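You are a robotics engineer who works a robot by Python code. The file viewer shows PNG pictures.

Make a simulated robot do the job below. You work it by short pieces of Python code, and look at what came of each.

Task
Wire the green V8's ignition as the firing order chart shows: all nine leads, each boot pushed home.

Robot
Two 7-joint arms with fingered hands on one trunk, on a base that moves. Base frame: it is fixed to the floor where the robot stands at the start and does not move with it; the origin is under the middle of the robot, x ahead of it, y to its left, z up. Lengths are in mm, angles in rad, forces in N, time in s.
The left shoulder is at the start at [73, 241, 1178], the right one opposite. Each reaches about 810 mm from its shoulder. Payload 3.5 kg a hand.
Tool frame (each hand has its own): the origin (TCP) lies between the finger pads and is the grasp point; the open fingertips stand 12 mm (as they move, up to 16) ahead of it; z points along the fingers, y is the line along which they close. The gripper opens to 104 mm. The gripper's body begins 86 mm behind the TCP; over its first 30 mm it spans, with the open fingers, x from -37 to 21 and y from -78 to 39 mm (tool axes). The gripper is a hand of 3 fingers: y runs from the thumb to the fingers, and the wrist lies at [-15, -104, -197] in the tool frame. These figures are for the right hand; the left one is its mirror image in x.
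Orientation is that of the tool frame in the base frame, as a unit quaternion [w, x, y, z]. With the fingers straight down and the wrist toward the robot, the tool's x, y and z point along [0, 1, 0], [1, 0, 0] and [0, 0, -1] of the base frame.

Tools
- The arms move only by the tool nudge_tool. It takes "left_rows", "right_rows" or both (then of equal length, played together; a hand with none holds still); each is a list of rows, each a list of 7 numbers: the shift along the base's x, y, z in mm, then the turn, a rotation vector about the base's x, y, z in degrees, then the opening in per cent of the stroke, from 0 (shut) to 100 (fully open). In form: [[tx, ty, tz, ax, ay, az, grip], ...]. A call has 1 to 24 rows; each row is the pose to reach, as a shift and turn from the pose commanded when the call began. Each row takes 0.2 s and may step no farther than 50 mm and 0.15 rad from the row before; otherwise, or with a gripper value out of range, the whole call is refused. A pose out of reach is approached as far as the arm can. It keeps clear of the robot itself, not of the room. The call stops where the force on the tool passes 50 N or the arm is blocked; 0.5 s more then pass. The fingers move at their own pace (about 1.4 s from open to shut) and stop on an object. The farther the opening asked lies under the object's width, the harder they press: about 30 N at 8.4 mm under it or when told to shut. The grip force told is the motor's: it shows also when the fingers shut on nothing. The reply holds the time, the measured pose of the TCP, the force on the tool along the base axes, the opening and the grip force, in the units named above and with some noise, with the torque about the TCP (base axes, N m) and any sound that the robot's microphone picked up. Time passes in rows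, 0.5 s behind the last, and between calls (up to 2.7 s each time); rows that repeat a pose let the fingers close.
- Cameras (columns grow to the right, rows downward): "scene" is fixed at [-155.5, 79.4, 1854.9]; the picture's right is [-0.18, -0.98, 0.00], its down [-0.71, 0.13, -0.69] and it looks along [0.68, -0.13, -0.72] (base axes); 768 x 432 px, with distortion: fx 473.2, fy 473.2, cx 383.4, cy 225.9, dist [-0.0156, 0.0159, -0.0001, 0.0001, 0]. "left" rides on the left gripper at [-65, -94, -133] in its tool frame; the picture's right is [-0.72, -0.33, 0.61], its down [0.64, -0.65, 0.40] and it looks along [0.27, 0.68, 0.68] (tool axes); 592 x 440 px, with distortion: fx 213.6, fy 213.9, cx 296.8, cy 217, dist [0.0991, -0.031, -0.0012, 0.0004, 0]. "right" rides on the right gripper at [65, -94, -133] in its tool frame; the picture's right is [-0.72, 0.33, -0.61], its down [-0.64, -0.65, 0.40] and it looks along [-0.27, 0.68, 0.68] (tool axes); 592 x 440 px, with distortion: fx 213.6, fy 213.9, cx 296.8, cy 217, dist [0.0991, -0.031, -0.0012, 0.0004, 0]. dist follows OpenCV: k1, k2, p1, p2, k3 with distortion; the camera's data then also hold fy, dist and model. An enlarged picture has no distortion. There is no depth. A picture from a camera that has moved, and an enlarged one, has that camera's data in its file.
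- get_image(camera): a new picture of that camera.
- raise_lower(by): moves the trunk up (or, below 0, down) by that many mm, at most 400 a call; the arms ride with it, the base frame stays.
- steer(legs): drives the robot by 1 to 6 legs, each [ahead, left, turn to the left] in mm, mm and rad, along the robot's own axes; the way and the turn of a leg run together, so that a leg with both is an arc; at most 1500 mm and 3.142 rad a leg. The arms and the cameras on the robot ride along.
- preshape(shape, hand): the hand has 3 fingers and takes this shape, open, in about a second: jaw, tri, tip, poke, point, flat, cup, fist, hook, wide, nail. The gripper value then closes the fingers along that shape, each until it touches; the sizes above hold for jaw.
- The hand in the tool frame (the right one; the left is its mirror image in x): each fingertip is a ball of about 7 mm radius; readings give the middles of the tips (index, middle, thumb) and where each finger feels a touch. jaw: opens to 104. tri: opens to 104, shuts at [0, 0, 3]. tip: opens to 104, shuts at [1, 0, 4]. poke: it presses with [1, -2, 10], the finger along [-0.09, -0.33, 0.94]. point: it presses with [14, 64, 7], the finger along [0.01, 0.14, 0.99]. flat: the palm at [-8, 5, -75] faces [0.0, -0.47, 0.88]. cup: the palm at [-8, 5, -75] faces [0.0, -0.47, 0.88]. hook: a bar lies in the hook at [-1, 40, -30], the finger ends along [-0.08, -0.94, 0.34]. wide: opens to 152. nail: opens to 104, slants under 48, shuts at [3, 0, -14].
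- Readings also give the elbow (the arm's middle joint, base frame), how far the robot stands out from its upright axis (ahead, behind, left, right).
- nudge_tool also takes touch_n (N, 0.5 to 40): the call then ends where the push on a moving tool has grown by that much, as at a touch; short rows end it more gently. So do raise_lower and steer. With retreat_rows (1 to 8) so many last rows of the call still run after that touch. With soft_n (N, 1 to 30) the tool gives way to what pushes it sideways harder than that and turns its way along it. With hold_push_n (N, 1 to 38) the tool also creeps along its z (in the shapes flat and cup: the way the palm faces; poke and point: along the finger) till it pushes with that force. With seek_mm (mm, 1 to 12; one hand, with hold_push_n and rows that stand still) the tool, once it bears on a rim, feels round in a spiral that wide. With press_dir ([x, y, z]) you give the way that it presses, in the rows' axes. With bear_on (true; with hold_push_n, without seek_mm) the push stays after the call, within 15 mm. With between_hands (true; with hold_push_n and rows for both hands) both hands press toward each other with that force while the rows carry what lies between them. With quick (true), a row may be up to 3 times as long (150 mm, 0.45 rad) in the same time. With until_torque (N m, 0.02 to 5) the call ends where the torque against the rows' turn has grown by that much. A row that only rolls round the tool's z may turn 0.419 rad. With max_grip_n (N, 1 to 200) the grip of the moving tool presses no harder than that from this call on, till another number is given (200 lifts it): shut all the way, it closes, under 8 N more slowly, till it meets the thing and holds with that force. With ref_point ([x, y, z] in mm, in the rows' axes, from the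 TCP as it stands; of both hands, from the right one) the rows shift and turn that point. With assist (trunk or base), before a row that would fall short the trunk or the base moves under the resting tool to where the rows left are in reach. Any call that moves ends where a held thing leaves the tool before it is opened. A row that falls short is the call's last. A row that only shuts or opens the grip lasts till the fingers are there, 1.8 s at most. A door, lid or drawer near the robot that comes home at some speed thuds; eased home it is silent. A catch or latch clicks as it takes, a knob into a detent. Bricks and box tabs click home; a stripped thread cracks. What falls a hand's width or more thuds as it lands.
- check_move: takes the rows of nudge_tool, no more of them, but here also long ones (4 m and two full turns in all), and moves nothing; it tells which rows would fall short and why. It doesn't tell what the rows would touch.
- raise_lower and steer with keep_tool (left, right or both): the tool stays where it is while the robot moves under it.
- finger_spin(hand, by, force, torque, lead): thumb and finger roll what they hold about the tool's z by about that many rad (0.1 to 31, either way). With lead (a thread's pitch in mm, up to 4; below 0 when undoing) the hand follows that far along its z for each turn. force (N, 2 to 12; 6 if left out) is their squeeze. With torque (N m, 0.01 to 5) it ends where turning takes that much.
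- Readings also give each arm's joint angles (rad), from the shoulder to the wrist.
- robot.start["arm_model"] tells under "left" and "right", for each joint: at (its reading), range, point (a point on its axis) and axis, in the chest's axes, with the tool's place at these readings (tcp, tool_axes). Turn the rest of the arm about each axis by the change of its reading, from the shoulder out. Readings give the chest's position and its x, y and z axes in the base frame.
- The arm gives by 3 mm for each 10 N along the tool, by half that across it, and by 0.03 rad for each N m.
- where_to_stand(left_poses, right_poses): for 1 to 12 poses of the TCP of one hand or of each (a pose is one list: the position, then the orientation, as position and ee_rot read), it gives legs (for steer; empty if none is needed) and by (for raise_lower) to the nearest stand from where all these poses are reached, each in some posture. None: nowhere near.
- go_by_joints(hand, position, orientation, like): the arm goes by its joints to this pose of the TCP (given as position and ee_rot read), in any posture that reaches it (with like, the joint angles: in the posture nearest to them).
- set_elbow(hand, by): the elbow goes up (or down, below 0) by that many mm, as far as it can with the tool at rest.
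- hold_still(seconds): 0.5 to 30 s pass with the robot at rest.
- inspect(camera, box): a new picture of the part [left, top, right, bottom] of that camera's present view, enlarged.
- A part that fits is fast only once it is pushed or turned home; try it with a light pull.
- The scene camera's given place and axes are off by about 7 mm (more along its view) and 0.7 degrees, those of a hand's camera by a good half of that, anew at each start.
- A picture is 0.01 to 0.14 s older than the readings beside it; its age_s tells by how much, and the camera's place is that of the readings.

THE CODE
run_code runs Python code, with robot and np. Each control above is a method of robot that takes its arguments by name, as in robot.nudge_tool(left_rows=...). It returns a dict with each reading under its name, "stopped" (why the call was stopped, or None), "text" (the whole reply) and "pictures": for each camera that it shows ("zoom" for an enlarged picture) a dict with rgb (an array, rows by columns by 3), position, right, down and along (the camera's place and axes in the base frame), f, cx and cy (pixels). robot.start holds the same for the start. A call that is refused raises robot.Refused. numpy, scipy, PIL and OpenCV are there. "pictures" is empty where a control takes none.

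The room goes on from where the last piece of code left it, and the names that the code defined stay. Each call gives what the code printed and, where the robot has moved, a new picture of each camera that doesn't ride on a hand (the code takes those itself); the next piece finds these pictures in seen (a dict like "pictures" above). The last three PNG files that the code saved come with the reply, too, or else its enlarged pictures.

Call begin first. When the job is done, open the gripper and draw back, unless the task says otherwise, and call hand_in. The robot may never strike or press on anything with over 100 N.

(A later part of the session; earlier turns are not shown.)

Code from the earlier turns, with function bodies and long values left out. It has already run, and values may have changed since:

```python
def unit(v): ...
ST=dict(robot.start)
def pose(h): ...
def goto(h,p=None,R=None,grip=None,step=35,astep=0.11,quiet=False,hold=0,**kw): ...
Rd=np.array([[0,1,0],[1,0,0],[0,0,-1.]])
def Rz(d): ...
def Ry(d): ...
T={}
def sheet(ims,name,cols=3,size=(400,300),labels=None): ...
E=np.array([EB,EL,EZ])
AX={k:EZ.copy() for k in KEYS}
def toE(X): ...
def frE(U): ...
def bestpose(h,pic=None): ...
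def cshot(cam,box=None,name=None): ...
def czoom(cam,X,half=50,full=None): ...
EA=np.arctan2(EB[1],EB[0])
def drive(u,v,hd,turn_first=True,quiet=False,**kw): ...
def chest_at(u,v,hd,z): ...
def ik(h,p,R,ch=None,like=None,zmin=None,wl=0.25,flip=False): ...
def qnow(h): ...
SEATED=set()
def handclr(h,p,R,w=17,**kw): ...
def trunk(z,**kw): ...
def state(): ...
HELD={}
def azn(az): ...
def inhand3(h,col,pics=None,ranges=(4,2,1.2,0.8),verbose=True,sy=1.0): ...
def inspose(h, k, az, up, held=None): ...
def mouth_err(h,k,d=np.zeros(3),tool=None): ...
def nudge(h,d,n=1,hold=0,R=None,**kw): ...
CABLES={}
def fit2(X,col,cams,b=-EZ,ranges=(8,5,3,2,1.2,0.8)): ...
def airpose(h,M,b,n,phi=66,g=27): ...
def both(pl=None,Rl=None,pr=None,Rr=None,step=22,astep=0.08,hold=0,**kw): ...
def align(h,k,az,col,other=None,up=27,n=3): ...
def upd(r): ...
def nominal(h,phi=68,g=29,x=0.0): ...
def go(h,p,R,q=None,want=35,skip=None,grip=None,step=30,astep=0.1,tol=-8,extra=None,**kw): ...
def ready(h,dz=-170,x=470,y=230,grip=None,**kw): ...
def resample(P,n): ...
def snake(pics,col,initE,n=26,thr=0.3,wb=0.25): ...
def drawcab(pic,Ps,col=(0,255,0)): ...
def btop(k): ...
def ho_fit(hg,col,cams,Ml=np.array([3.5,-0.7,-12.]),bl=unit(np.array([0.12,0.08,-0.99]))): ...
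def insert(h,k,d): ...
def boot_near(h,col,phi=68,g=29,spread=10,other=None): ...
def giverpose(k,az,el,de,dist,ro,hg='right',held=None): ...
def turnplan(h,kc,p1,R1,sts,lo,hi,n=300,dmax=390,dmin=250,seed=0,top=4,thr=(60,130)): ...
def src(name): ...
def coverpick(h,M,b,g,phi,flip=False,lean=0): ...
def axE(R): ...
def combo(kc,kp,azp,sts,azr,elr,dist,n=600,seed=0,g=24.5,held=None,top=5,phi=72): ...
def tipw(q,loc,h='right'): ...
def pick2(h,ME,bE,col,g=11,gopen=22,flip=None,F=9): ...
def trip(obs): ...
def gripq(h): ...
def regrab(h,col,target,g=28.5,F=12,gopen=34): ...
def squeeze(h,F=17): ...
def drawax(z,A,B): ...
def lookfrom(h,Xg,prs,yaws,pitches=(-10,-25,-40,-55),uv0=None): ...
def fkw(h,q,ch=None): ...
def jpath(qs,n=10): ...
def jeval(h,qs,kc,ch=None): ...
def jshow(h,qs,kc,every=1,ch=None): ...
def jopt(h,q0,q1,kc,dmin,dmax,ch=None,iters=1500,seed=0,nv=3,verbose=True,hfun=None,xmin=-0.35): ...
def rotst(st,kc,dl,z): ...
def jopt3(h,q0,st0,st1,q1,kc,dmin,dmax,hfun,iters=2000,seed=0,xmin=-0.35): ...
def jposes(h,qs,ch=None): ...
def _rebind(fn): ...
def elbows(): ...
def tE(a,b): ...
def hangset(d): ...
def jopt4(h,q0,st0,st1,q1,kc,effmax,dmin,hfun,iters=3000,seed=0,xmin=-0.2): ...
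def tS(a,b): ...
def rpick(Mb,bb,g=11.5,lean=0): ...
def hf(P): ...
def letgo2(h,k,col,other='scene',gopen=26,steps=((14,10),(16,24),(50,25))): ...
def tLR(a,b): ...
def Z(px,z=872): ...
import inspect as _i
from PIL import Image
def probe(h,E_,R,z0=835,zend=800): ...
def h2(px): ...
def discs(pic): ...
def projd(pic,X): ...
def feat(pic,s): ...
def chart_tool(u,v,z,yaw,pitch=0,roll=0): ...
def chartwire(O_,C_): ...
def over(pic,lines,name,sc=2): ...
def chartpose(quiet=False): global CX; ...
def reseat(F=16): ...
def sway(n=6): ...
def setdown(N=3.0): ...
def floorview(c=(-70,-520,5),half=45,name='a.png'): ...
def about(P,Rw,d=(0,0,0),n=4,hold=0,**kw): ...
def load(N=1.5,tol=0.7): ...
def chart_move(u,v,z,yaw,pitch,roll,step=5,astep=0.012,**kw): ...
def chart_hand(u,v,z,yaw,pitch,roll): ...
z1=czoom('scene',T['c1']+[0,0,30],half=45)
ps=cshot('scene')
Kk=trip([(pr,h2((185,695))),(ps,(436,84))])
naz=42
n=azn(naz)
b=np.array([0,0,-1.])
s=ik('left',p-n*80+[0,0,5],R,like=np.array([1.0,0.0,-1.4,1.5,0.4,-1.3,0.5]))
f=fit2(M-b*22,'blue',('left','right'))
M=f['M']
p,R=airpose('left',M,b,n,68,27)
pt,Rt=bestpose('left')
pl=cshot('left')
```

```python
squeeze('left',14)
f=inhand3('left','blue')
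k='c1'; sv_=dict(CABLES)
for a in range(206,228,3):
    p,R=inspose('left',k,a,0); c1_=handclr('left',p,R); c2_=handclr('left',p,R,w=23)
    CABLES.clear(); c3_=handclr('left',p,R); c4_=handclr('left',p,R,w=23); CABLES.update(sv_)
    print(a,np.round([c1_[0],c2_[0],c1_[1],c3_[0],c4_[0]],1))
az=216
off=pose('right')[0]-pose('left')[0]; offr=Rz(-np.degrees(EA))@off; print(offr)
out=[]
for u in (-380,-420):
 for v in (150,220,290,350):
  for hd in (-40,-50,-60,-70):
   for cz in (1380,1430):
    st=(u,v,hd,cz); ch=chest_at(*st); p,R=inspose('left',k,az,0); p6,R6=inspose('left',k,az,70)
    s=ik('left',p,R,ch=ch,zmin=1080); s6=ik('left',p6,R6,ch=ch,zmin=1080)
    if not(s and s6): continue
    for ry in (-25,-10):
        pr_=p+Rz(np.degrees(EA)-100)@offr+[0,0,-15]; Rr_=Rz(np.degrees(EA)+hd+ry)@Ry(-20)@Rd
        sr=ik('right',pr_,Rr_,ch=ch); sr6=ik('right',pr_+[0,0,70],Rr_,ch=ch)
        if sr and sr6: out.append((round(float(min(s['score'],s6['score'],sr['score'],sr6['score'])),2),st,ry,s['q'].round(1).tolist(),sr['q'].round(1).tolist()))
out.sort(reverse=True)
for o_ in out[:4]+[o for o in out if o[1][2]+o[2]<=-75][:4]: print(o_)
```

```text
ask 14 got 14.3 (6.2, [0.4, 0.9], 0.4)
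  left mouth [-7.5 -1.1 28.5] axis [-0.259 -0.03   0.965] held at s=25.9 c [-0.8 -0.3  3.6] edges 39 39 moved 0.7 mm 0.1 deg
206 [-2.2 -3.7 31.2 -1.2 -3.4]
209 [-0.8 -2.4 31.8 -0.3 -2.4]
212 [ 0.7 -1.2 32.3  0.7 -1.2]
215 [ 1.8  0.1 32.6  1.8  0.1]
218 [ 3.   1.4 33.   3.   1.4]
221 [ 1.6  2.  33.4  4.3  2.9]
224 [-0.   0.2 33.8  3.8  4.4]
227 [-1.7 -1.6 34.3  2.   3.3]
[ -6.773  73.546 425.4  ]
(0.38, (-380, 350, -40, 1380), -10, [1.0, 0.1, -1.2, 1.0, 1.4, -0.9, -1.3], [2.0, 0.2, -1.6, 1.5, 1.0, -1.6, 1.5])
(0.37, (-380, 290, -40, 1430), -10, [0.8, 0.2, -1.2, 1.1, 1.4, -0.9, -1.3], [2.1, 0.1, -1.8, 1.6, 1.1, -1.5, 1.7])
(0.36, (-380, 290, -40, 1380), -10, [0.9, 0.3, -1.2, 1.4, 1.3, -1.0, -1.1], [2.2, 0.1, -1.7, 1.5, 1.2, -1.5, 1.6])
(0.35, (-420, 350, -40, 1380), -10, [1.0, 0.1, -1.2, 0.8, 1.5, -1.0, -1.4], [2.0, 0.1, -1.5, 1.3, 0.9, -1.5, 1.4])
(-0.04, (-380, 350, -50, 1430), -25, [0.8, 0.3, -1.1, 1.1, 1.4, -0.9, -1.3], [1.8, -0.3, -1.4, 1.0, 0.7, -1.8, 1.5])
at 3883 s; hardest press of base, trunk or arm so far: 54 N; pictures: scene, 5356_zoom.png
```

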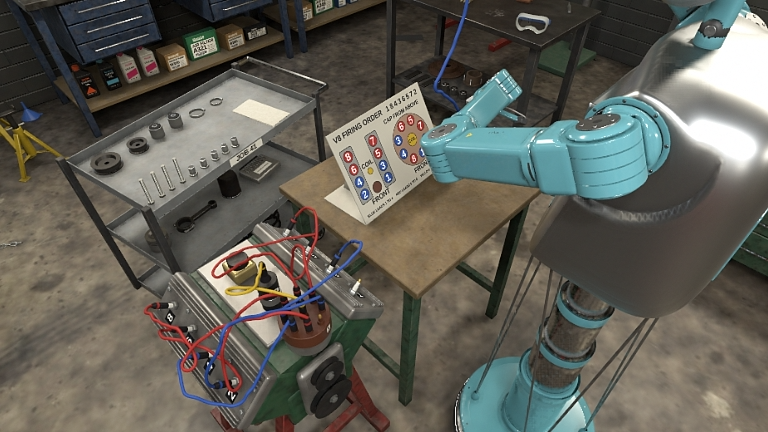

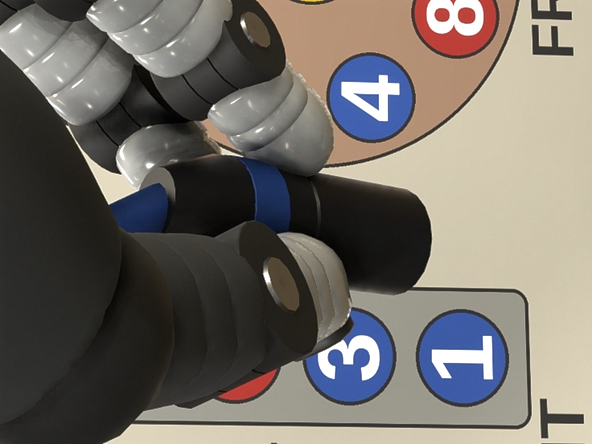

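```python
az=221
pl_,Rl_=pose('left'); pr_,Rr_=pose('right')
both(pl_+[0,0,22],Rl_,pr_+[0,0,5],Rr_)
drive(-580,-480,0,turn_first=False)
drive(-570,-100,-10,turn_first=False)
drive(-520,250,-36,turn_first=False)
drive(-390,290,-40,turn_first=False)
trunk(1410,keep_tool='both')
print(gripq('left'),ST['right_touch']); state(); elbows()
```

```text
stance [-580.782 -477.126   -0.627] stop None t 3886.2 [('left_touch', [[-6.2, 5.1, 4.7], [5.9, 7.1, 2.9], [0.7, -7.3, 2.8]]), ('right_touch', [[0.7, 6.9, 3.5], None, [1.1, -7.3, 2.6]]), ('hardest press of base, trunk or arm so far', '54 N'), ('stops so far', '2, the hardest at 52 N')]
stance [-573.599  -90.214   -9.565] stop None t 3889.9 [('left_touch', [[-5.5, 6.4, 5.3], [6.3, 6.2, 2.9], [-0.3, -7.7, 4.1]]), ('right_touch', [[1.7, 5.9, 4.4], None, [0.8, -7.7, 3.0]]), ('hardest press of base, trunk or arm so far', '54 N'), ('stops so far', '2, the hardest at 52 N')]
stance [-516.262  252.451  -36.494] stop None t 3893.5 [('left_touch', [[-4.6, 6.1, 5.0], [5.7, 7.2, 3.4], [1.0, -7.2, 3.9]]), ('right_touch', [[1.1, 8.1, 3.9], None, [-0.4, -7.9, 3.1]]), ('hardest press of base, trunk or arm so far', '54 N'), ('stops so far', '2, the hardest at 52 N')]
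stance [-392.04   289.168  -40.333] stop None t 3896.0 [('left_touch', [[-5.5, 5.9, 4.2], [6.1, 6.3, 4.2], [0.5, -7.5, 5.6]]), ('right_touch', [[0.8, 7.5, 4.1], None, [0.3, -7.8, 3.3]]), ('hardest press of base, trunk or arm so far', '54 N'), ('stops so far', '2, the hardest at 52 N')]
  * left_touch [[-6.0, 5.9, 4.9], [5.9, 6.3, 4.4], [1.6, -6.9, 4.8]]
  * right_touch [[1.0, 8.1, 3.9], None, [0.9, -8.1, 3.4]]
  * hardest press of base, trunk or arm so far 54 N
  * stops so far 2, the hardest at 52 N
(4.9, [0.1, 0.9], 0.4) [[1.0, 8.1, 3.9], None, [0.9, -8.1, 3.4]]
t 3898 stance [-392.  289.  -40.] chest z 1411.7
  L E [ -83.4  -83.7 1146.7] F [-0.5, 0.1, 0.2] w 4.9 gf 13.8 q [ 1.2   0.03 -1.38  1.58  0.51 -1.4   0.52]
  R E [ -39.4  -23.6 1554.6] F [0.0, 0.0, -0.1] w 10.9 gf 7.7 q [ 2.23  0.18 -1.33  1.5   1.18 -1.78  1.29]
elbows [ -12.  261. 1298.] [-361.  -85. 1596.]
at 3898 s; hardest press of base, trunk or arm so far: 54 N; pictures: scene
```

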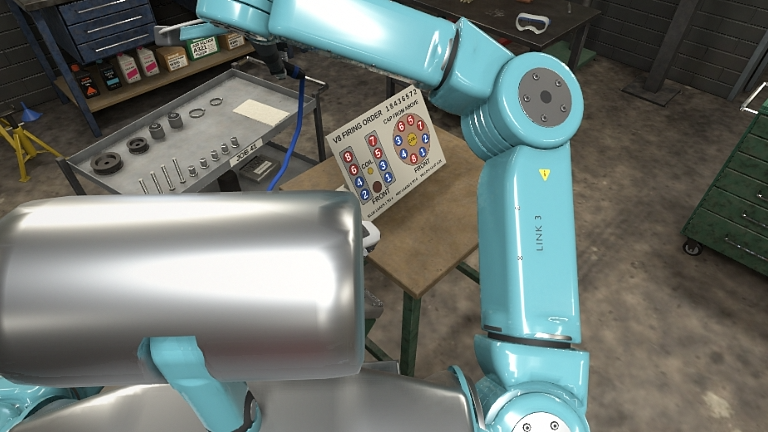

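```python
squeeze('left',14)
p,R=inspose('left',k,az,65)
pr_=p+Rz(np.degrees(EA)-105)@offr*1.0+[0,0,-15]; Rr_=Rz(np.degrees(EA)-55)@Ry(-18)@Rd
s=ik('right',pr_,Rr_,like=qnow('right')); print(s['score'],s['q']); s=ik('left',p,R,like=qnow('left')); print(s['score'],s['q'])
both(p,R,pr_,Rr_,step=10,astep=0.045)
print(gripq('left'),ST['right_touch']); state()
pl=cshot('left'); Image.fromarray(pl['rgb']).resize((1184,880)).save('a.png')
pr=cshot('right'); Image.fromarray(pr['rgb']).resize((1184,880)).save('b.png')
f=inhand3('left','blue')
```

```text
ask 14 got 14.4 (5.4, [0.6, 0.8], 1.1)
0.22276075710385296 [ 2.176 -0.022 -1.646  1.297  1.195 -1.62   1.511]
0.06644641367898374 [ 0.965  0.364 -1.209  1.444  1.332 -0.951 -0.953]
(5.4, [0.5, 0.5], 1.1) [[0.4, 7.3, 4.4], None, [0.8, -8.0, 3.0]]
t 3907 stance [-392.  289.  -40.] chest z 1409.9
  L E [ -39.7  -18.3 1045.6] F [-0.1, 0.2, -0.1] w 5.4 gf 13.8 q [ 1.11  0.4  -1.44  1.45  1.47 -0.8  -0.92]
  R E [  32.   -29.7 1456.1] F [0.0, -0.6, -1.0] w 10.9 gf 7.8 q [ 2.11 -0.01 -1.55  1.31  1.1  -1.69  1.48]
  left mouth [-7.1 -1.5 28.4] axis [-0.231 -0.03   0.973] held at s=25.3 c [-1.3 -0.7  3.7] edges 38 38 moved 0.5 mm 1.7 deg
at 3908 s; hardest press of base, trunk or arm so far: 54 N; pictures: scene, a.png, b.png
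```

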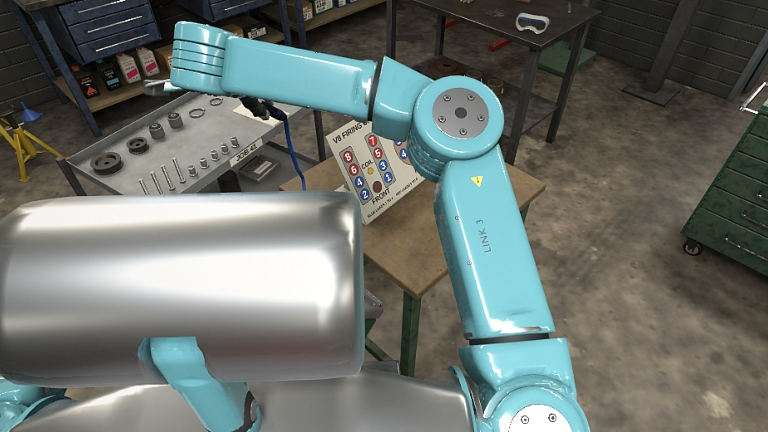

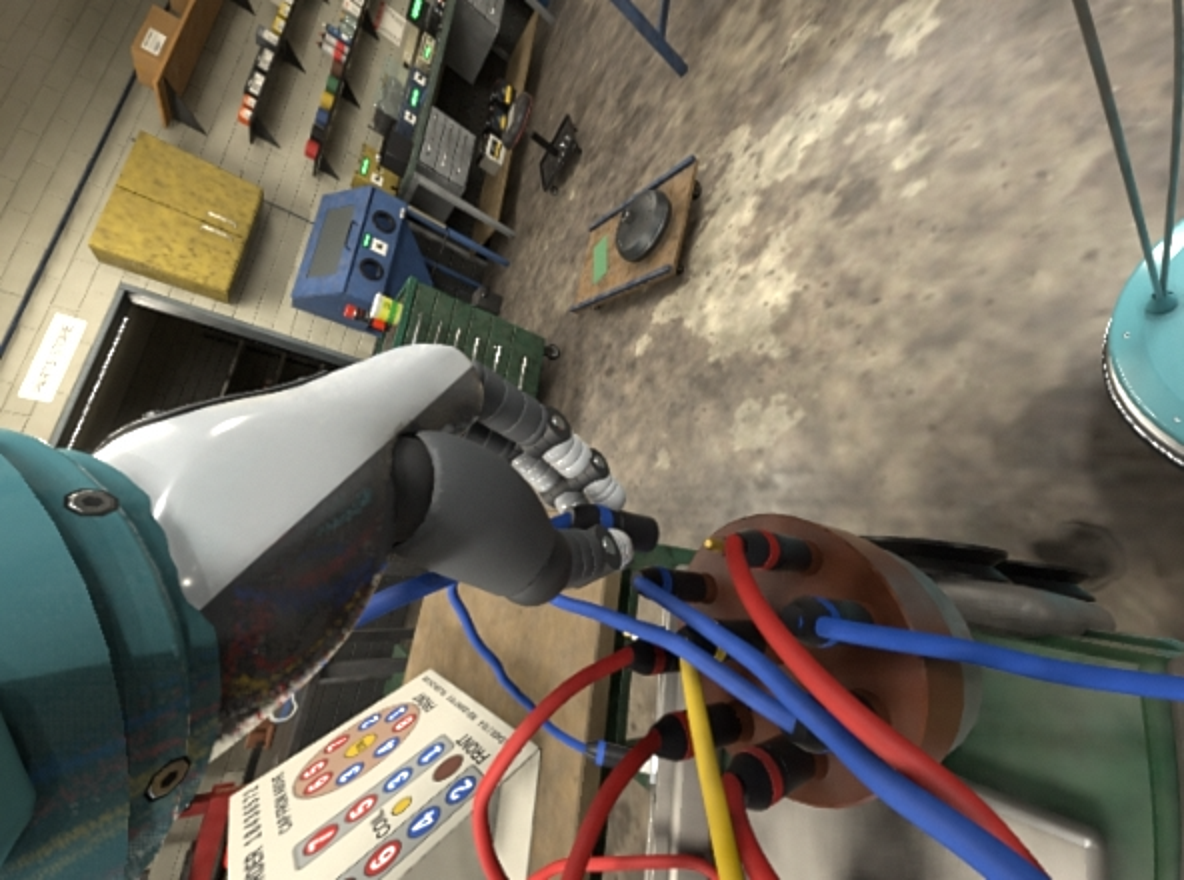

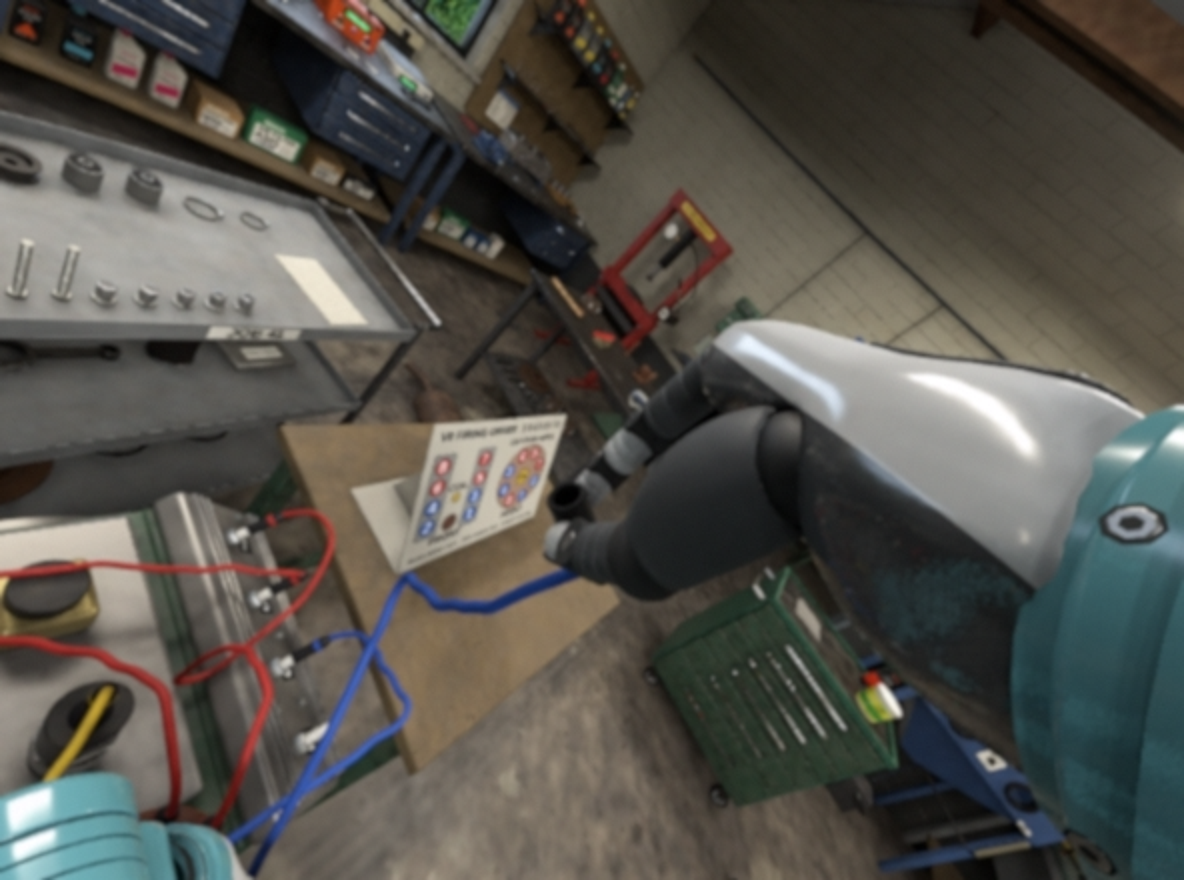

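```python
for a in (218,221,224):
    p,R=inspose('left',k,a,0); print(a,np.round(handclr('left',p,R),1),np.round(handclr('left',p,R,w=23),1))
p,R=inspose('left',k,az,40)
both(p,R,pose('right')[0]+[0,0,-28],pose('right')[1],step=8,astep=0.05,touch_n=4)
f,d,ok=align('left',k,az,'blue',None,up=29,n=4)
print(ok,d,gripq('left'),ST['left_contact_force'])
z=czoom('left',T[k]+[0,0,15],50); over(z,[np.linspace(T[k]+d*0,T[k]+[0,0,-10],3)],'a.png')
```

```text
218 [ 2.5 33.5] [ 0.9 33.5]
221 [ 2.9 33.9] [ 2.2 33.9]
224 [ 1.3 34.3] [ 1.4 34.3]
  register ['c1'] [-1.19  0.44 -0.85]
  left mouth [-6.7 -1.2 28.9] axis [-0.219 -0.034  0.975] held at s=26.0 c [-1.  -0.3  3.5] edges 38 38 moved 0.7 mm 0.7 deg
  lateral [-0.5  1.7  0. ] up 39.2 tilt 1.1
  register [] [0. 0. 0.]
  left mouth [-6.6 -1.1 29.3] axis [-0.223 -0.04   0.974] held at s=26.1 c [-0.8 -0.1  3.9] edges 38 39 moved 0.4 mm 0.4 deg
  lateral [ 0.5 -0.7  0. ] up 29.1 tilt 1.0
  register [] [0. 0. 0.]
  left mouth [-6.6 -1.2 29.1] axis [-0.219 -0.037  0.975] held at s=25.6 c [-1.  -0.2  4.1] edges 37 38 moved 0.2 mm 0.3 deg
  lateral [0.3 0.2 0. ] up 29.4 tilt 1.2
True [0. 0. 0.] (5.3, [0.1, 1.3], 1.2) [-0.4, -0.1, -0.5]
at 3911 s; hardest press of base, trunk or arm so far: 54 N; pictures: scene, a.png
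```

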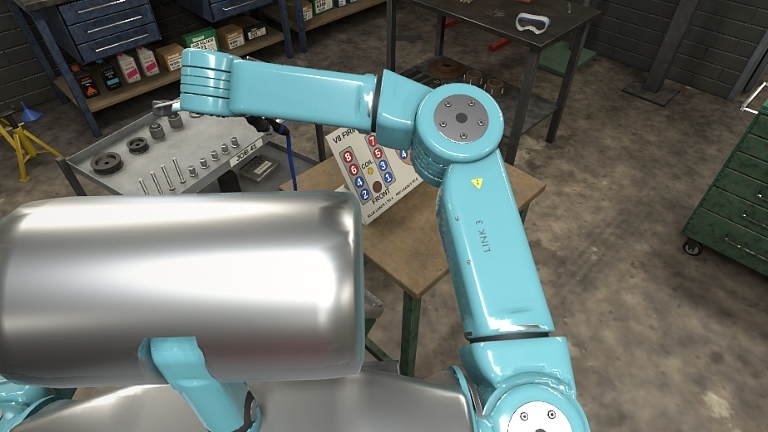

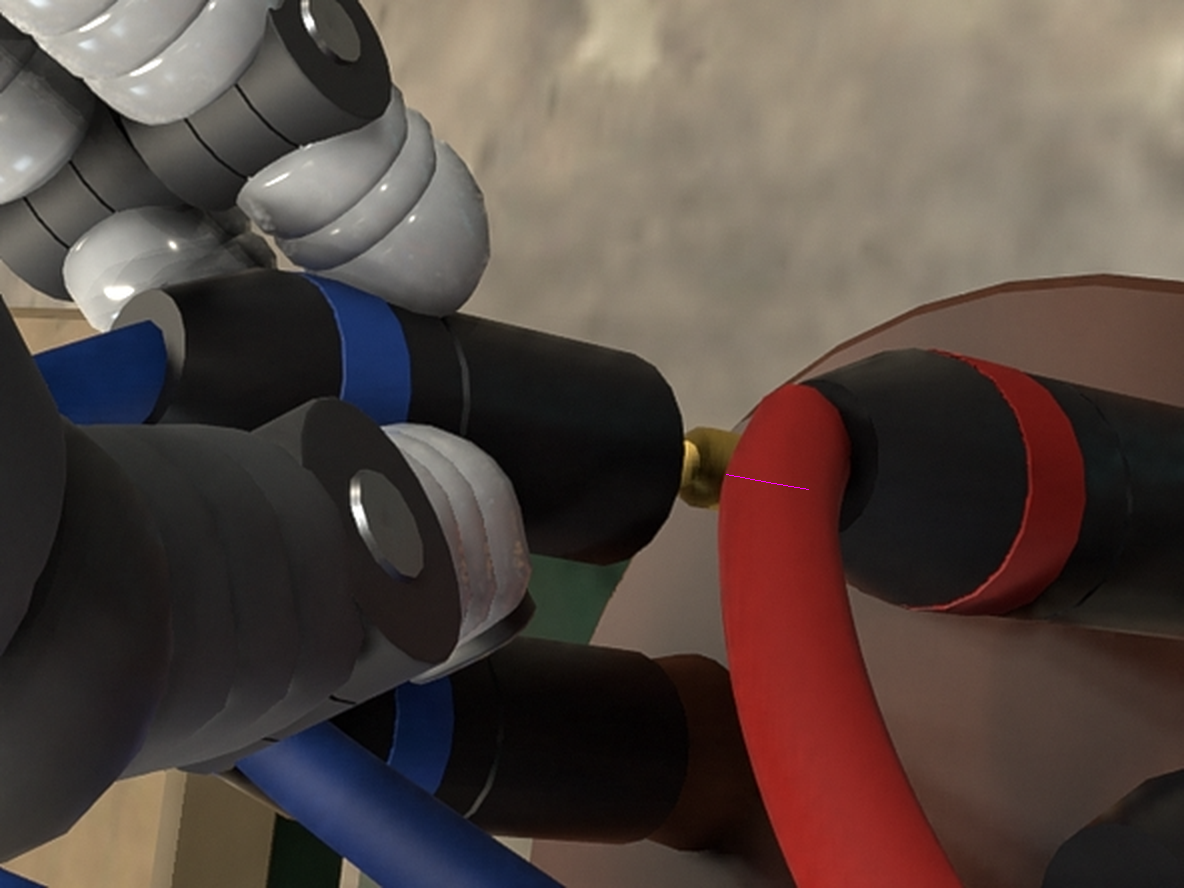

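```python
d=np.array([-1.0,0.4,-0.85])
e,u,ang=mouth_err('left',k,d,bestpose('left')); print(e,u,ang)
nudge('left',-e,n=1,hold=2)
nudge('right',[0,0,-30],n=2)
snap,up,F0=insert('left',k,d)
print(snap,up,F0)
```

```text
[-0.984  0.678  0.   ] 28.52991575325557 1.1819400001406422
  up 17.9 lat [-0.5  0.1  0. ] Fax -0.3 Flat [-0.4  0.1  0. ] w 5.3  []
  up 13.7 lat [-0.5 -0.1  0. ] Fax -0.3 Flat [-0.1 -0.3  0. ] w 5.3  []
  up 10.7 lat [-0.6  0.3  0. ] Fax 1.8 Flat [-0.9  0.7  0. ] w 5.3  []
  up 7.1 lat [-0.1  0.5  0. ] Fax 4.8 Flat [-1.2  1.1  0. ] w 5.6  []
  grip 5.6 19.3 [[-6.8, 6.0, 5.4], [6.3, 7.1, 3.4], [-0.6, -7.0, 3.1]]
  up 4.2 lat [ 0.4 -0.5  0. ] Fax 9.9 Flat [-1.7  1.9  0. ] w 6.0  []
  up 2.8 lat [-0.4 -0.9  0. ] Fax 14.2 Flat [-1.1  2.1  0. ] w 6.7  []
  HEARD snap
  up -2.0 lat [-0.1 -0.2  0. ] Fax 13.4 Flat [-1.8  2.3  0. ] w 6.9  [('heard', 'snap')]
   [[-6.1, 5.7, 5.2], [5.6, 7.0, 2.3], [1.8, -8.2, 2.8]] 19.1
snap True
t 3924 stance [-392.  289.  -40.] chest z 1409.7
  L E [-40.4 -16.  982.2] F [-0.7, 0.2, 0.8] w 7.0 gf 18.6 q [ 1.    0.33 -1.43  1.26  1.5  -0.76 -1.08]
  R E [  32.5  -30.7 1399.7] F [0.2, 0.2, -0.3] w 10.9 gf 7.9 q [ 2.01  0.02 -1.6   1.44  1.03 -1.68  1.6 ]
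True 7.109388778616609 [-0.19 -0.02 -0.2 ]
at 3924 s; hardest press of base, trunk or arm so far: 54 N; pictures: scene, a.png
```

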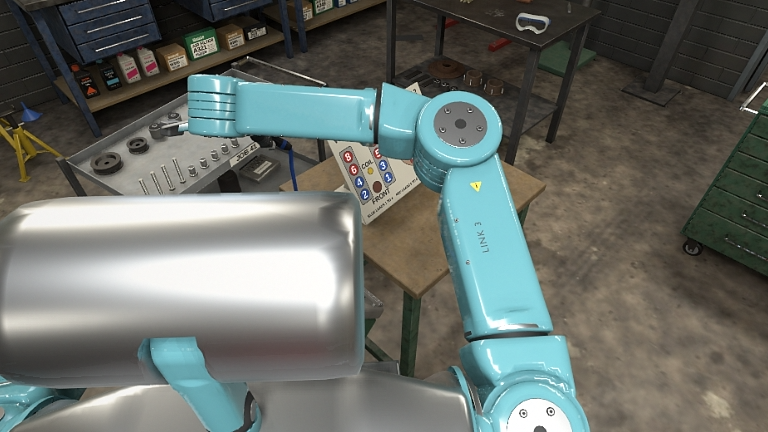

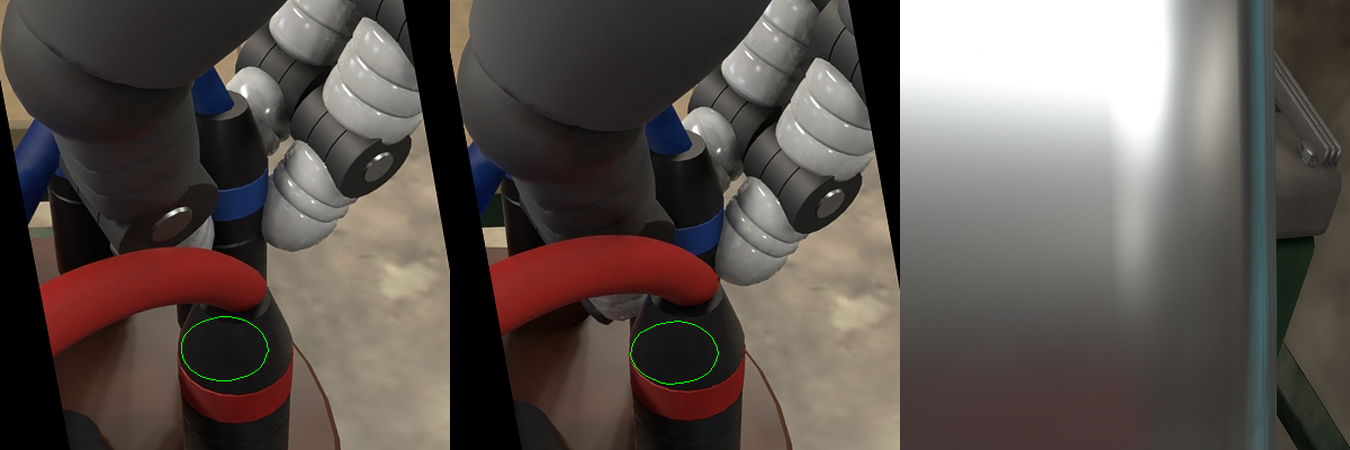

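```python
ok=letgo2('left',k,'blue',None,gopen=22,steps=((0,22),(4,16),(22,16),(40,20)))
print(ok,SEATED); state(); elbows()
pl=cshot('left'); Image.fromarray(pl['rgb']).resize((1184,880)).save('a.png')
pr=cshot('right'); Image.fromarray(pr['rgb']).resize((1184,880)).save('b.png')
```

```text
tips [[-8.4, 19.0, 4.2], [7.6, 18.4, 4.0], [0.7, -19.8, 3.2]] None [-0.5, -0.6, -0.1]
   None [-0.3, 0.3, -0.4] None
   None [0.7, 0.2, 0.1] None
   None [-0.2, -0.5, 0.6] None
   None [-0.3, -0.3, -0.5] None
True {'p7', 'c8', 'p4', 'c5', 'p2', 'c3', 'coil', 'p5', 'c7', 'c2', 'p8', 'p6', 'c1', 'cc', 'c4', 'p3', 'c6'}
t 3932 stance [-392.  289.  -40.] chest z 1409.6
  L E [ -82.8   35.6 1057. ] F [-0.3, -0.3, -0.5] w 22.4 gf 0.1 q [ 1.09  0.54 -1.47  1.78  1.3  -0.82 -0.65]
  R E [  32.6  -30.4 1399.7] F [-0.4, -0.6, -0.1] w 10.9 gf 7.8 q [ 2.01  0.02 -1.6   1.44  1.03 -1.68  1.6 ]
elbows [  51.  397. 1281.] [-299.  -69. 1534.]
at 3932 s; hardest press of base, trunk or arm so far: 54 N; pictures: scene, a.png, b.png
```

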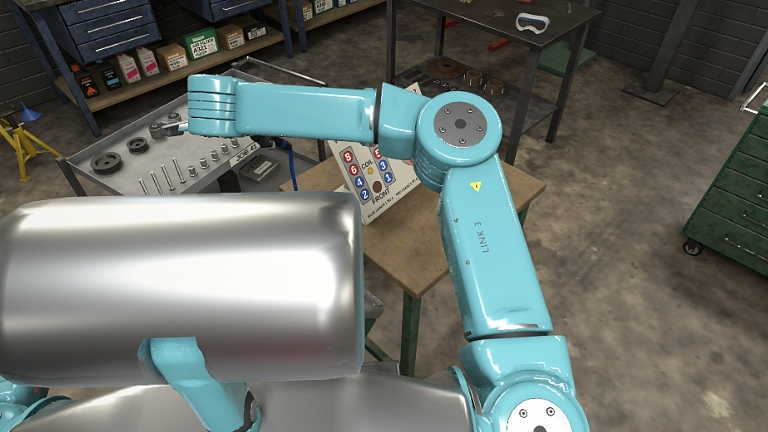

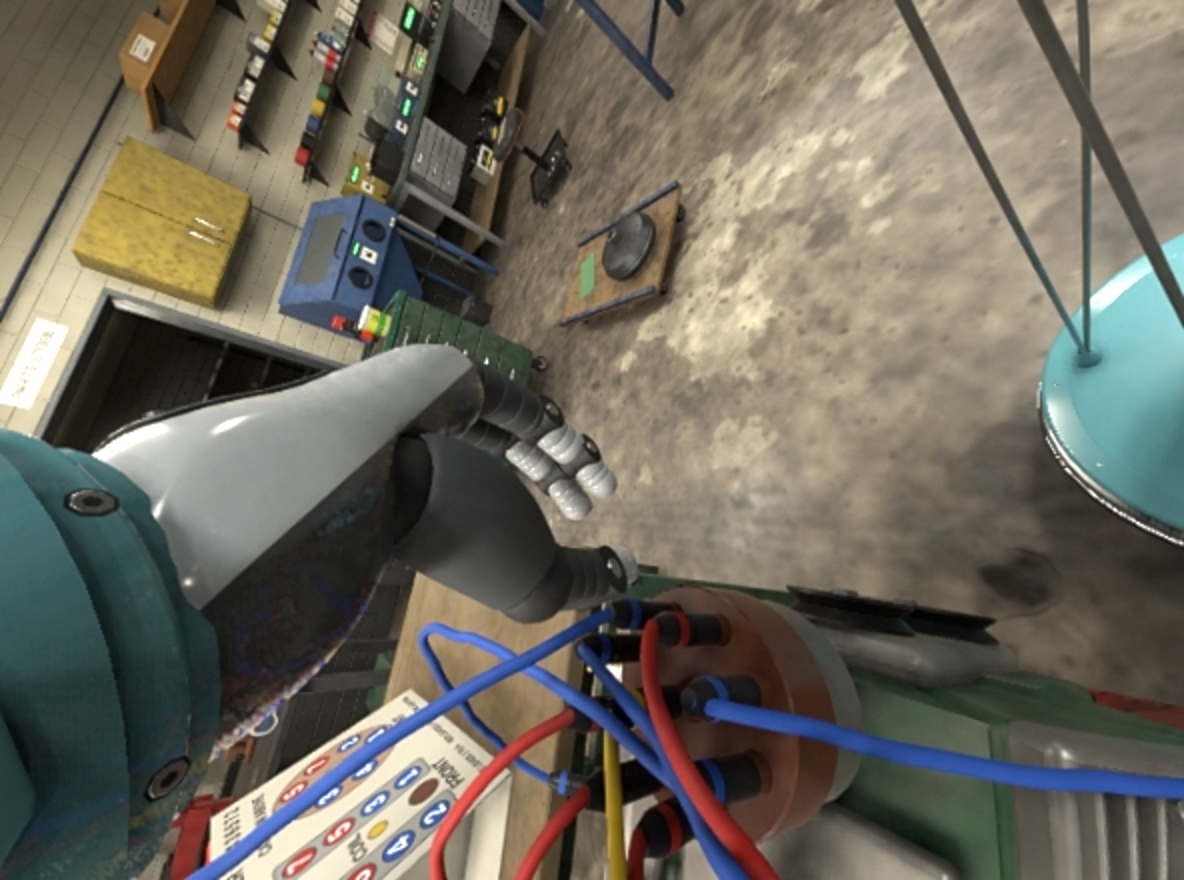

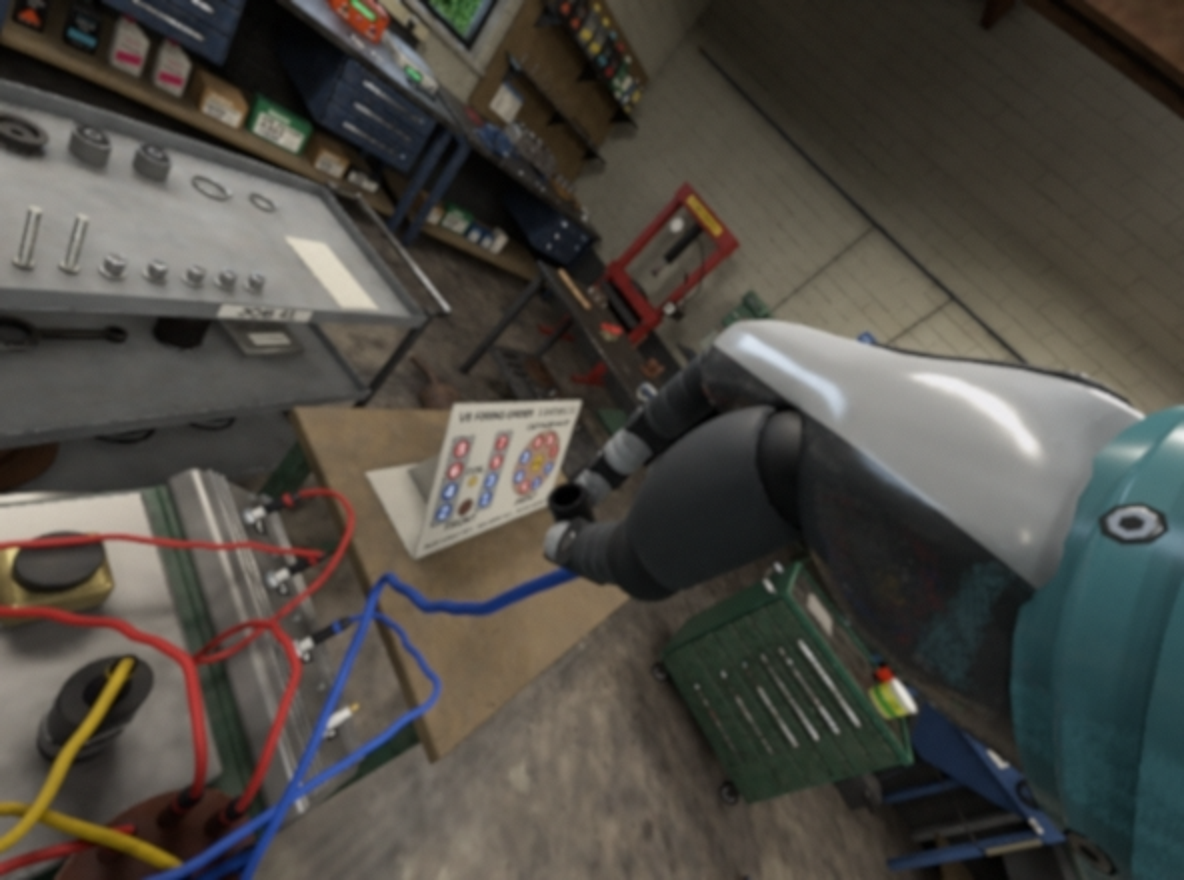

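```python
pics3=[pl,pr]
CABLES['up']=resample(np.array([frE(x) for x in [(-40,-16,1000),(60,-20,1110),(130,-30,1200),(60,-30,1330),(32,-30,1400)]]),40)
goto('left',frE([-170,110,1130]),pose('left')[1],step=20,quiet=True,touch_n=5)
r=ready('left',dz=-150,x=430,y=330)
state(); elbows()
print(np.round([toE(x) for x in CABLES['3']]))
Xs=[trip([(pl,h2(a)),(pr,h2(b))]) for a,b in [((428,633),(437,685)),((562,782),(342,626)),((470,720),(385,620)),((520,668),(385,745)),((610,718),(300,797))]]
print(np.round([toE(x) for x in Xs]))
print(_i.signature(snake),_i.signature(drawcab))
```

```text
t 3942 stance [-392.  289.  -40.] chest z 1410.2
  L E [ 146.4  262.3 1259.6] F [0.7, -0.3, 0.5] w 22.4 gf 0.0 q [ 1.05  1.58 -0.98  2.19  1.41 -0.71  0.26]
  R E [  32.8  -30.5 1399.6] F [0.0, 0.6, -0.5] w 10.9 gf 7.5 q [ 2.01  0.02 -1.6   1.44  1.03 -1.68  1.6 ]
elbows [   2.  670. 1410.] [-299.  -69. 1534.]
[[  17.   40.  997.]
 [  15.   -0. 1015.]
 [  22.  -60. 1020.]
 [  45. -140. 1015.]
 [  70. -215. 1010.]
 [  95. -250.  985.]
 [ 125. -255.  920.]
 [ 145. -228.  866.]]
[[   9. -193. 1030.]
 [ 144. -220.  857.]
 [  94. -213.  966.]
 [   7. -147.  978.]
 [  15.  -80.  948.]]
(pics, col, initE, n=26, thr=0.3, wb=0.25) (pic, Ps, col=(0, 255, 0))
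at 3942 s; hardest press of base, trunk or arm so far: 54 N; pictures: scene
```

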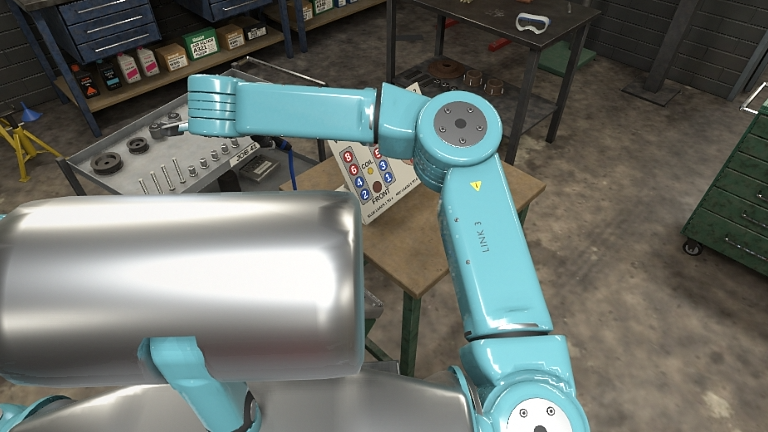

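```python
ap=trip([(pics3[0],h2((428,633))),(pics3[1],h2((437,685))),(ps,(357,243))]); print(toE(ap))
init=np.array([btop('c3'),[12,-20,1008],[8,-110,1022],toE(ap),[50,-240,1000],[100,-255,930],btop('p3')])
S=snake(pics3+[ps,z1],'blue',init)
print(np.round([toE(x) for x in S[::2]]))
sheet([drawcab(p_,[S]) for p_ in pics3+[ps,z1]],'a.png',cols=2,size=(760,520))
```

```text
[  10.23  -184.199 1037.349]
  cable length 464 [[17, 40, 997], [3, -17, 1008], [0, -78, 1016], [-3, -138, 1027], [8, -186, 1036], [44, -200, 1008], [74, -216, 973], [99, -233, 939], [136, -231, 886]]
[[  17.   40.  997.]
 [   5.    3. 1005.]
 [   2.  -37. 1011.]
 [   0.  -78. 1016.]
 [  -3. -119. 1022.]
 [  -2. -157. 1032.]
 [   8. -186. 1036.]
 [  32. -197. 1019.]
 [  55. -205.  996.]
 [  74. -216.  973.]
 [  91. -228.  951.]
 [ 110. -237.  924.]
 [ 136. -231.  886.]]
at 3942 s; hardest press of base, trunk or arm so far: 54 N; pictures: a.png
```

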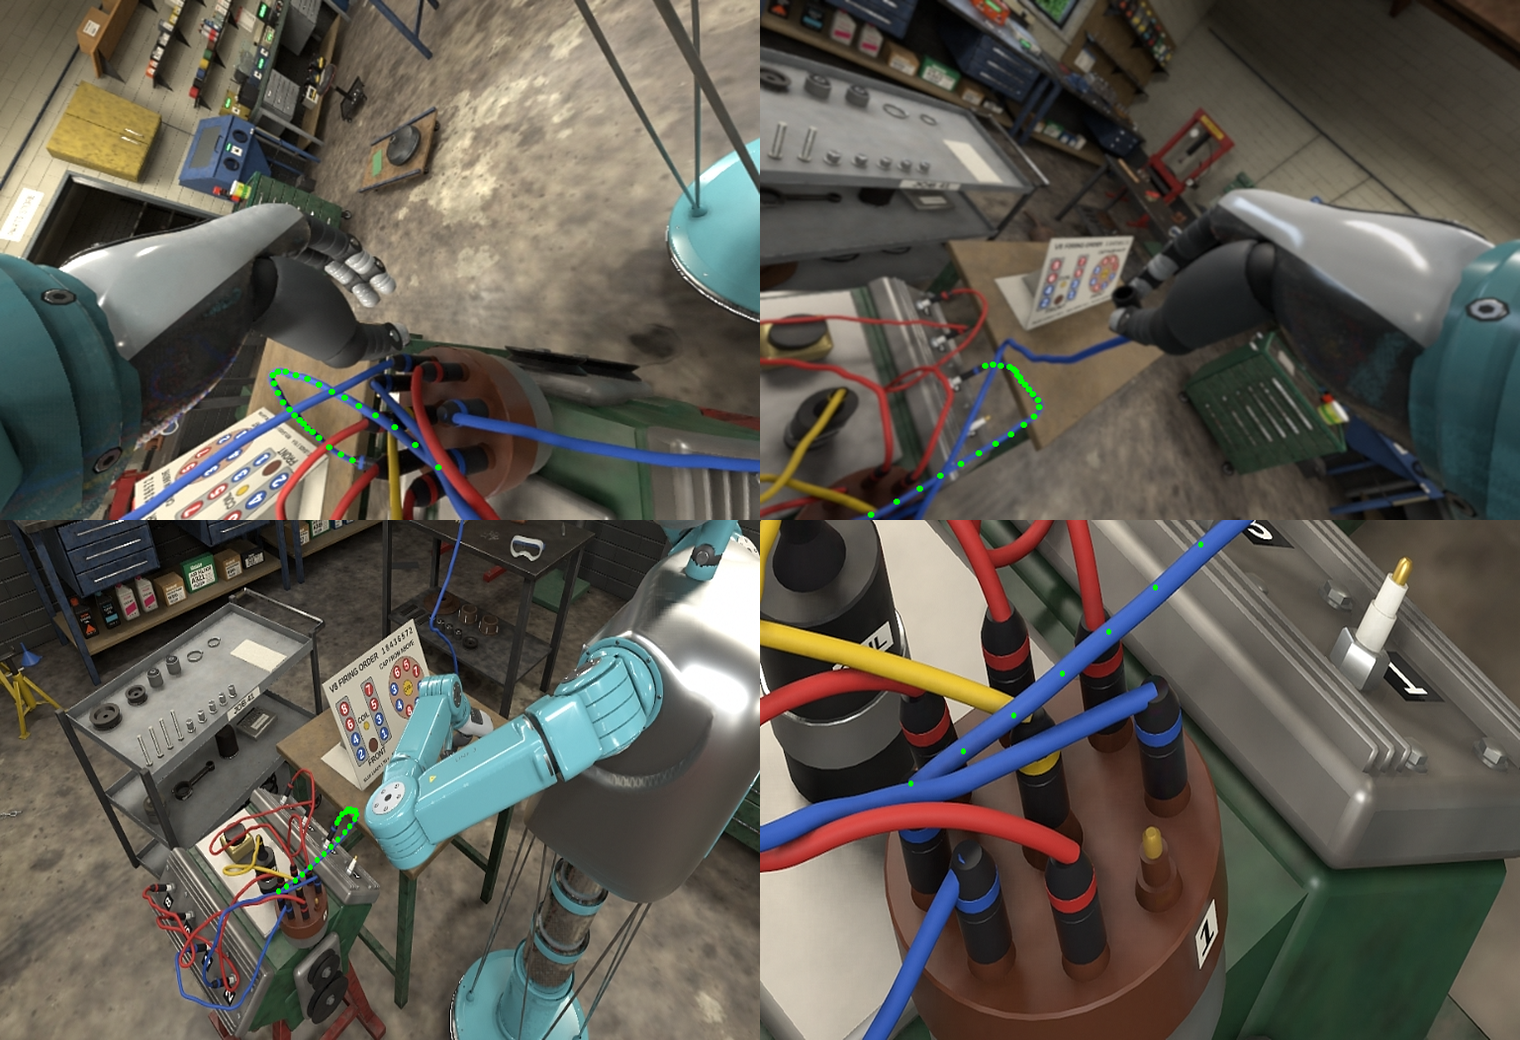

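```python
CABLES['3']=resample(S,60); up_=CABLES.pop('up')
hl=nominal('left',72,25); kp='p1'
print(toE(T[kp]).round(1),(E@AX[kp]).round(2))
for a in range(0,360,15):
    p,R=inspose('left',kp,a,0,hl); p2,R2=inspose('left',kp,a,42,hl)
    sv_=dict(CABLES); c=np.round(handclr('left',p,R)); c2=np.round(handclr('left',p2,R2)); CABLES.clear(); c3=np.round(handclr('left',p,R)); CABLES.update(sv_)
    w=p+R@[15,-104,-197]
    print(a,c,c2,c3,'x',axE(R)[0],'y',axE(R)[1],'wrist',toE(w).round())
```

```text
[  44.9 -207.8  845.2] [-0.   -0.71  0.71]
0 [ 7. 32.] [30. 62.] [ 7. 32.] x [-0.0, 0.45, 0.89] y [1.0, 0.0, 0.0] wrist [ -59. -386.  956.]
15 [ 7. 17.] [23. 47.] [ 7. 17.] x [-0.25, 0.43, 0.87] y [0.97, 0.18, 0.18] wrist [ -43. -403.  938.]
30 [7. 8.] [19. 38.] [7. 8.] x [-0.48, 0.36, 0.8] y [0.87, 0.35, 0.35] wrist [ -21. -418.  923.]
45 [7. 6.] [19. 36.] [7. 6.] x [-0.67, 0.26, 0.69] y [0.71, 0.5, 0.5] wrist [   5. -428.  913.]
60 [ 7. 11.] [22. 41.] [ 7. 11.] x [-0.82, 0.12, 0.55] y [0.5, 0.61, 0.61] wrist [  34. -432.  909.]
75 [ 7. 17.] [21. 43.] [ 7. 22.] x [-0.92, -0.04, 0.39] y [0.26, 0.68, 0.68] wrist [  64. -432.  909.]
90 [ 7. 14.] [21. 40.] [ 7. 39.] x [-0.95, -0.22, 0.22] y [0.0, 0.71, 0.71] wrist [  92. -425.  916.]
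105 [ 7. 14.] [25. 38.] [ 7. 59.] x [-0.92, -0.39, 0.04] y [-0.26, 0.68, 0.68] wrist [ 118. -414.  927.]
120 [ 7. 18.] [30. 39.] [ 7. 55.] x [-0.82, -0.55, -0.12] y [-0.5, 0.61, 0.61] wrist [ 138. -399.  942.]
135 [ 7. 20.] [37. 42.] [ 7. 51.] x [-0.67, -0.69, -0.26] y [-0.71, 0.5, 0.5] wrist [ 152. -380.  961.]
150 [ 7. 18.] [38. 46.] [ 7. 51.] x [-0.48, -0.8, -0.36] y [-0.87, 0.35, 0.35] wrist [ 159. -360.  982.]
165 [ 7. 15.] [31. 48.] [ 7. 51.] x [-0.25, -0.87, -0.43] y [-0.97, 0.18, 0.18] wrist [ 158. -338. 1003.]
180 [ 7. 12.] [25. 49.] [ 7. 57.] x [-0.0, -0.89, -0.45] y [-1.0, 0.0, 0.0] wrist [ 149. -318. 1023.]
195 [ 7. 11.] [22. 48.] [ 7. 66.] x [0.25, -0.87, -0.43] y [-0.97, -0.18, -0.18] wrist [ 133. -300. 1041.]
210 [7. 9.] [23. 36.] [ 7. 77.] x [0.48, -0.8, -0.36] y [-0.87, -0.35, -0.35] wrist [ 111. -286. 1055.]
225 [  7. -15.] [27. 19.] [ 7. 78.] x [0.67, -0.69, -0.26] y [-0.71, -0.5, -0.5] wrist [  85. -276. 1065.]
240 [  7. -12.] [33. 18.] [ 7. 78.] x [0.82, -0.55, -0.12] y [-0.5, -0.61, -0.61] wrist [  56. -271. 1070.]
255 [ 7. 10.] [39. 39.] [ 7. 78.] x [0.92, -0.39, 0.04] y [-0.26, -0.68, -0.68] wrist [  26. -272. 1069.]
270 [ 7. 20.] [39. 50.] [ 7. 78.] x [0.95, -0.22, 0.22] y [-0.0, -0.71, -0.71] wrist [  -3. -278. 1063.]
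285 [ 7. 35.] [39. 60.] [ 7. 73.] x [0.92, -0.04, 0.39] y [0.26, -0.68, -0.68] wrist [ -28. -290. 1052.]
300 [ 7. 53.] [39. 74.] [ 7. 69.] x [0.82, 0.12, 0.55] y [0.5, -0.61, -0.61] wrist [ -48. -305. 1036.]
315 [ 7. 63.] [39. 81.] [ 7. 67.] x [0.67, 0.26, 0.69] y [0.71, -0.5, -0.5] wrist [ -62. -324. 1017.]
330 [ 7. 57.] [39. 77.] [ 7. 67.] x [0.48, 0.36, 0.8] y [0.87, -0.35, -0.35] wrist [ -69. -344.  997.]
345 [ 7. 51.] [39. 72.] [ 7. 52.] x [0.25, 0.43, 0.87] y [0.97, -0.18, -0.18] wrist [ -68. -365.  976.]
at 3942 s; hardest press of base, trunk or arm so far: 54 N; pictures: none, as the robot has not moved
```

```python
f2=ho_fit('right','blue',('right',),Ml=np.array([7.,0.,-3]),bl=unit(np.array([0.75,0,-0.66])))
sheet(list(f2['ims']),'a.png',cols=1,size=(600,450))
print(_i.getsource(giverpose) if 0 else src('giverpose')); print(src('arc'))
sts=[(u,v,hd,z) for u in (-440,-480,-520) for v in (-660,-590,-520,-440) for hd in (-5,10,25) for z in (1240,1290)]
out=combo('c1','p1',292,sts,(250,295),(15,50),440,n=1800,top=8)
```

```text
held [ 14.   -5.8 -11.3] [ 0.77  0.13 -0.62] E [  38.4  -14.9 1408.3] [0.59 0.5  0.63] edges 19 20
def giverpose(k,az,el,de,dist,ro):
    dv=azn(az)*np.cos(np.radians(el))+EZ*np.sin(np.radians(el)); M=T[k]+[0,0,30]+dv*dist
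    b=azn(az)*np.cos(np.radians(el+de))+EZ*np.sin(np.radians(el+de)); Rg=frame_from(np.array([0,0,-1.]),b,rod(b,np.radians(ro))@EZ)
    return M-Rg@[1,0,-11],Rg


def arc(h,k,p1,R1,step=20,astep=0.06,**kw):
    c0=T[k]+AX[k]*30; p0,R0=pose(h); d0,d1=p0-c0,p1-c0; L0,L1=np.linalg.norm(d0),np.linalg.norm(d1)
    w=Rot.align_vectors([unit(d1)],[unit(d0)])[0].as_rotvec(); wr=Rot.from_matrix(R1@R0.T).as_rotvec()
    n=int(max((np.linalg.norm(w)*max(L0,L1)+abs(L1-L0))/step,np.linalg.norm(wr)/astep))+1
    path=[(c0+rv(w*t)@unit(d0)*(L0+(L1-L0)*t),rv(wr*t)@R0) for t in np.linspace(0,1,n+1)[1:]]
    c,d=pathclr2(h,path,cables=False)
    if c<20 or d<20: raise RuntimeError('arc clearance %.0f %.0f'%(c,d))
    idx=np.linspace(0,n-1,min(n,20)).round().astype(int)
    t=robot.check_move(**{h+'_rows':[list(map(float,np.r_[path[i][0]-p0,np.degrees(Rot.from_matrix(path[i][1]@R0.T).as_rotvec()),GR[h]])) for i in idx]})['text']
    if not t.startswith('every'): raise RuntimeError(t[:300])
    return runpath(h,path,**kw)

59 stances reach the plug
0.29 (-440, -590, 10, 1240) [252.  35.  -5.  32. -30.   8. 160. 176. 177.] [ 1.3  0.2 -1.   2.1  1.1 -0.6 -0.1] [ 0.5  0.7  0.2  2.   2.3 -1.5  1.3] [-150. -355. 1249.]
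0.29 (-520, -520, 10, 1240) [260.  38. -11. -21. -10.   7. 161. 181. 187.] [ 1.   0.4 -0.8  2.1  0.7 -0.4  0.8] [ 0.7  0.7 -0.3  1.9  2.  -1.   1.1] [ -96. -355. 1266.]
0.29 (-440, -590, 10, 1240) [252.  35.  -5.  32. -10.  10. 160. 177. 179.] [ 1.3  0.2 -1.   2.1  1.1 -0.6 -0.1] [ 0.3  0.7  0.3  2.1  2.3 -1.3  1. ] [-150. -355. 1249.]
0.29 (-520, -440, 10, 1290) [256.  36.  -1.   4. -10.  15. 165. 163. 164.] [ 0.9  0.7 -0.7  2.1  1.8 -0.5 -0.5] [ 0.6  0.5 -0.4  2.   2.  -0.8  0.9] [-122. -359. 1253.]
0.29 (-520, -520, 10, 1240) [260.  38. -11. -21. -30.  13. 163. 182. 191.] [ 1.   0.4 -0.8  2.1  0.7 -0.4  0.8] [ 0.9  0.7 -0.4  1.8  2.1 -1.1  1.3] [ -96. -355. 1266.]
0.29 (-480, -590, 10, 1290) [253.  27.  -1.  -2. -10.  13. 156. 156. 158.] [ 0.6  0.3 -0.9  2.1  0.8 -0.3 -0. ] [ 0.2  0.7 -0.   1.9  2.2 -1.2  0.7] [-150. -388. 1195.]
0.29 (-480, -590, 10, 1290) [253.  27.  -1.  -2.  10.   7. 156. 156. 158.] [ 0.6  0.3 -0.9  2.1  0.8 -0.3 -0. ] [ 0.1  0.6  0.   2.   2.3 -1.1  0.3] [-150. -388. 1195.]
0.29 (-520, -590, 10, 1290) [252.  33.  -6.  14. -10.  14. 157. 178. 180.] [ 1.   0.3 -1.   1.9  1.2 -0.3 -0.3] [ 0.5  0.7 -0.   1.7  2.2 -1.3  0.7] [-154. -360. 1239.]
at 3942 s; hardest press of base, trunk or arm so far: 54 N; pictures: a.png
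```

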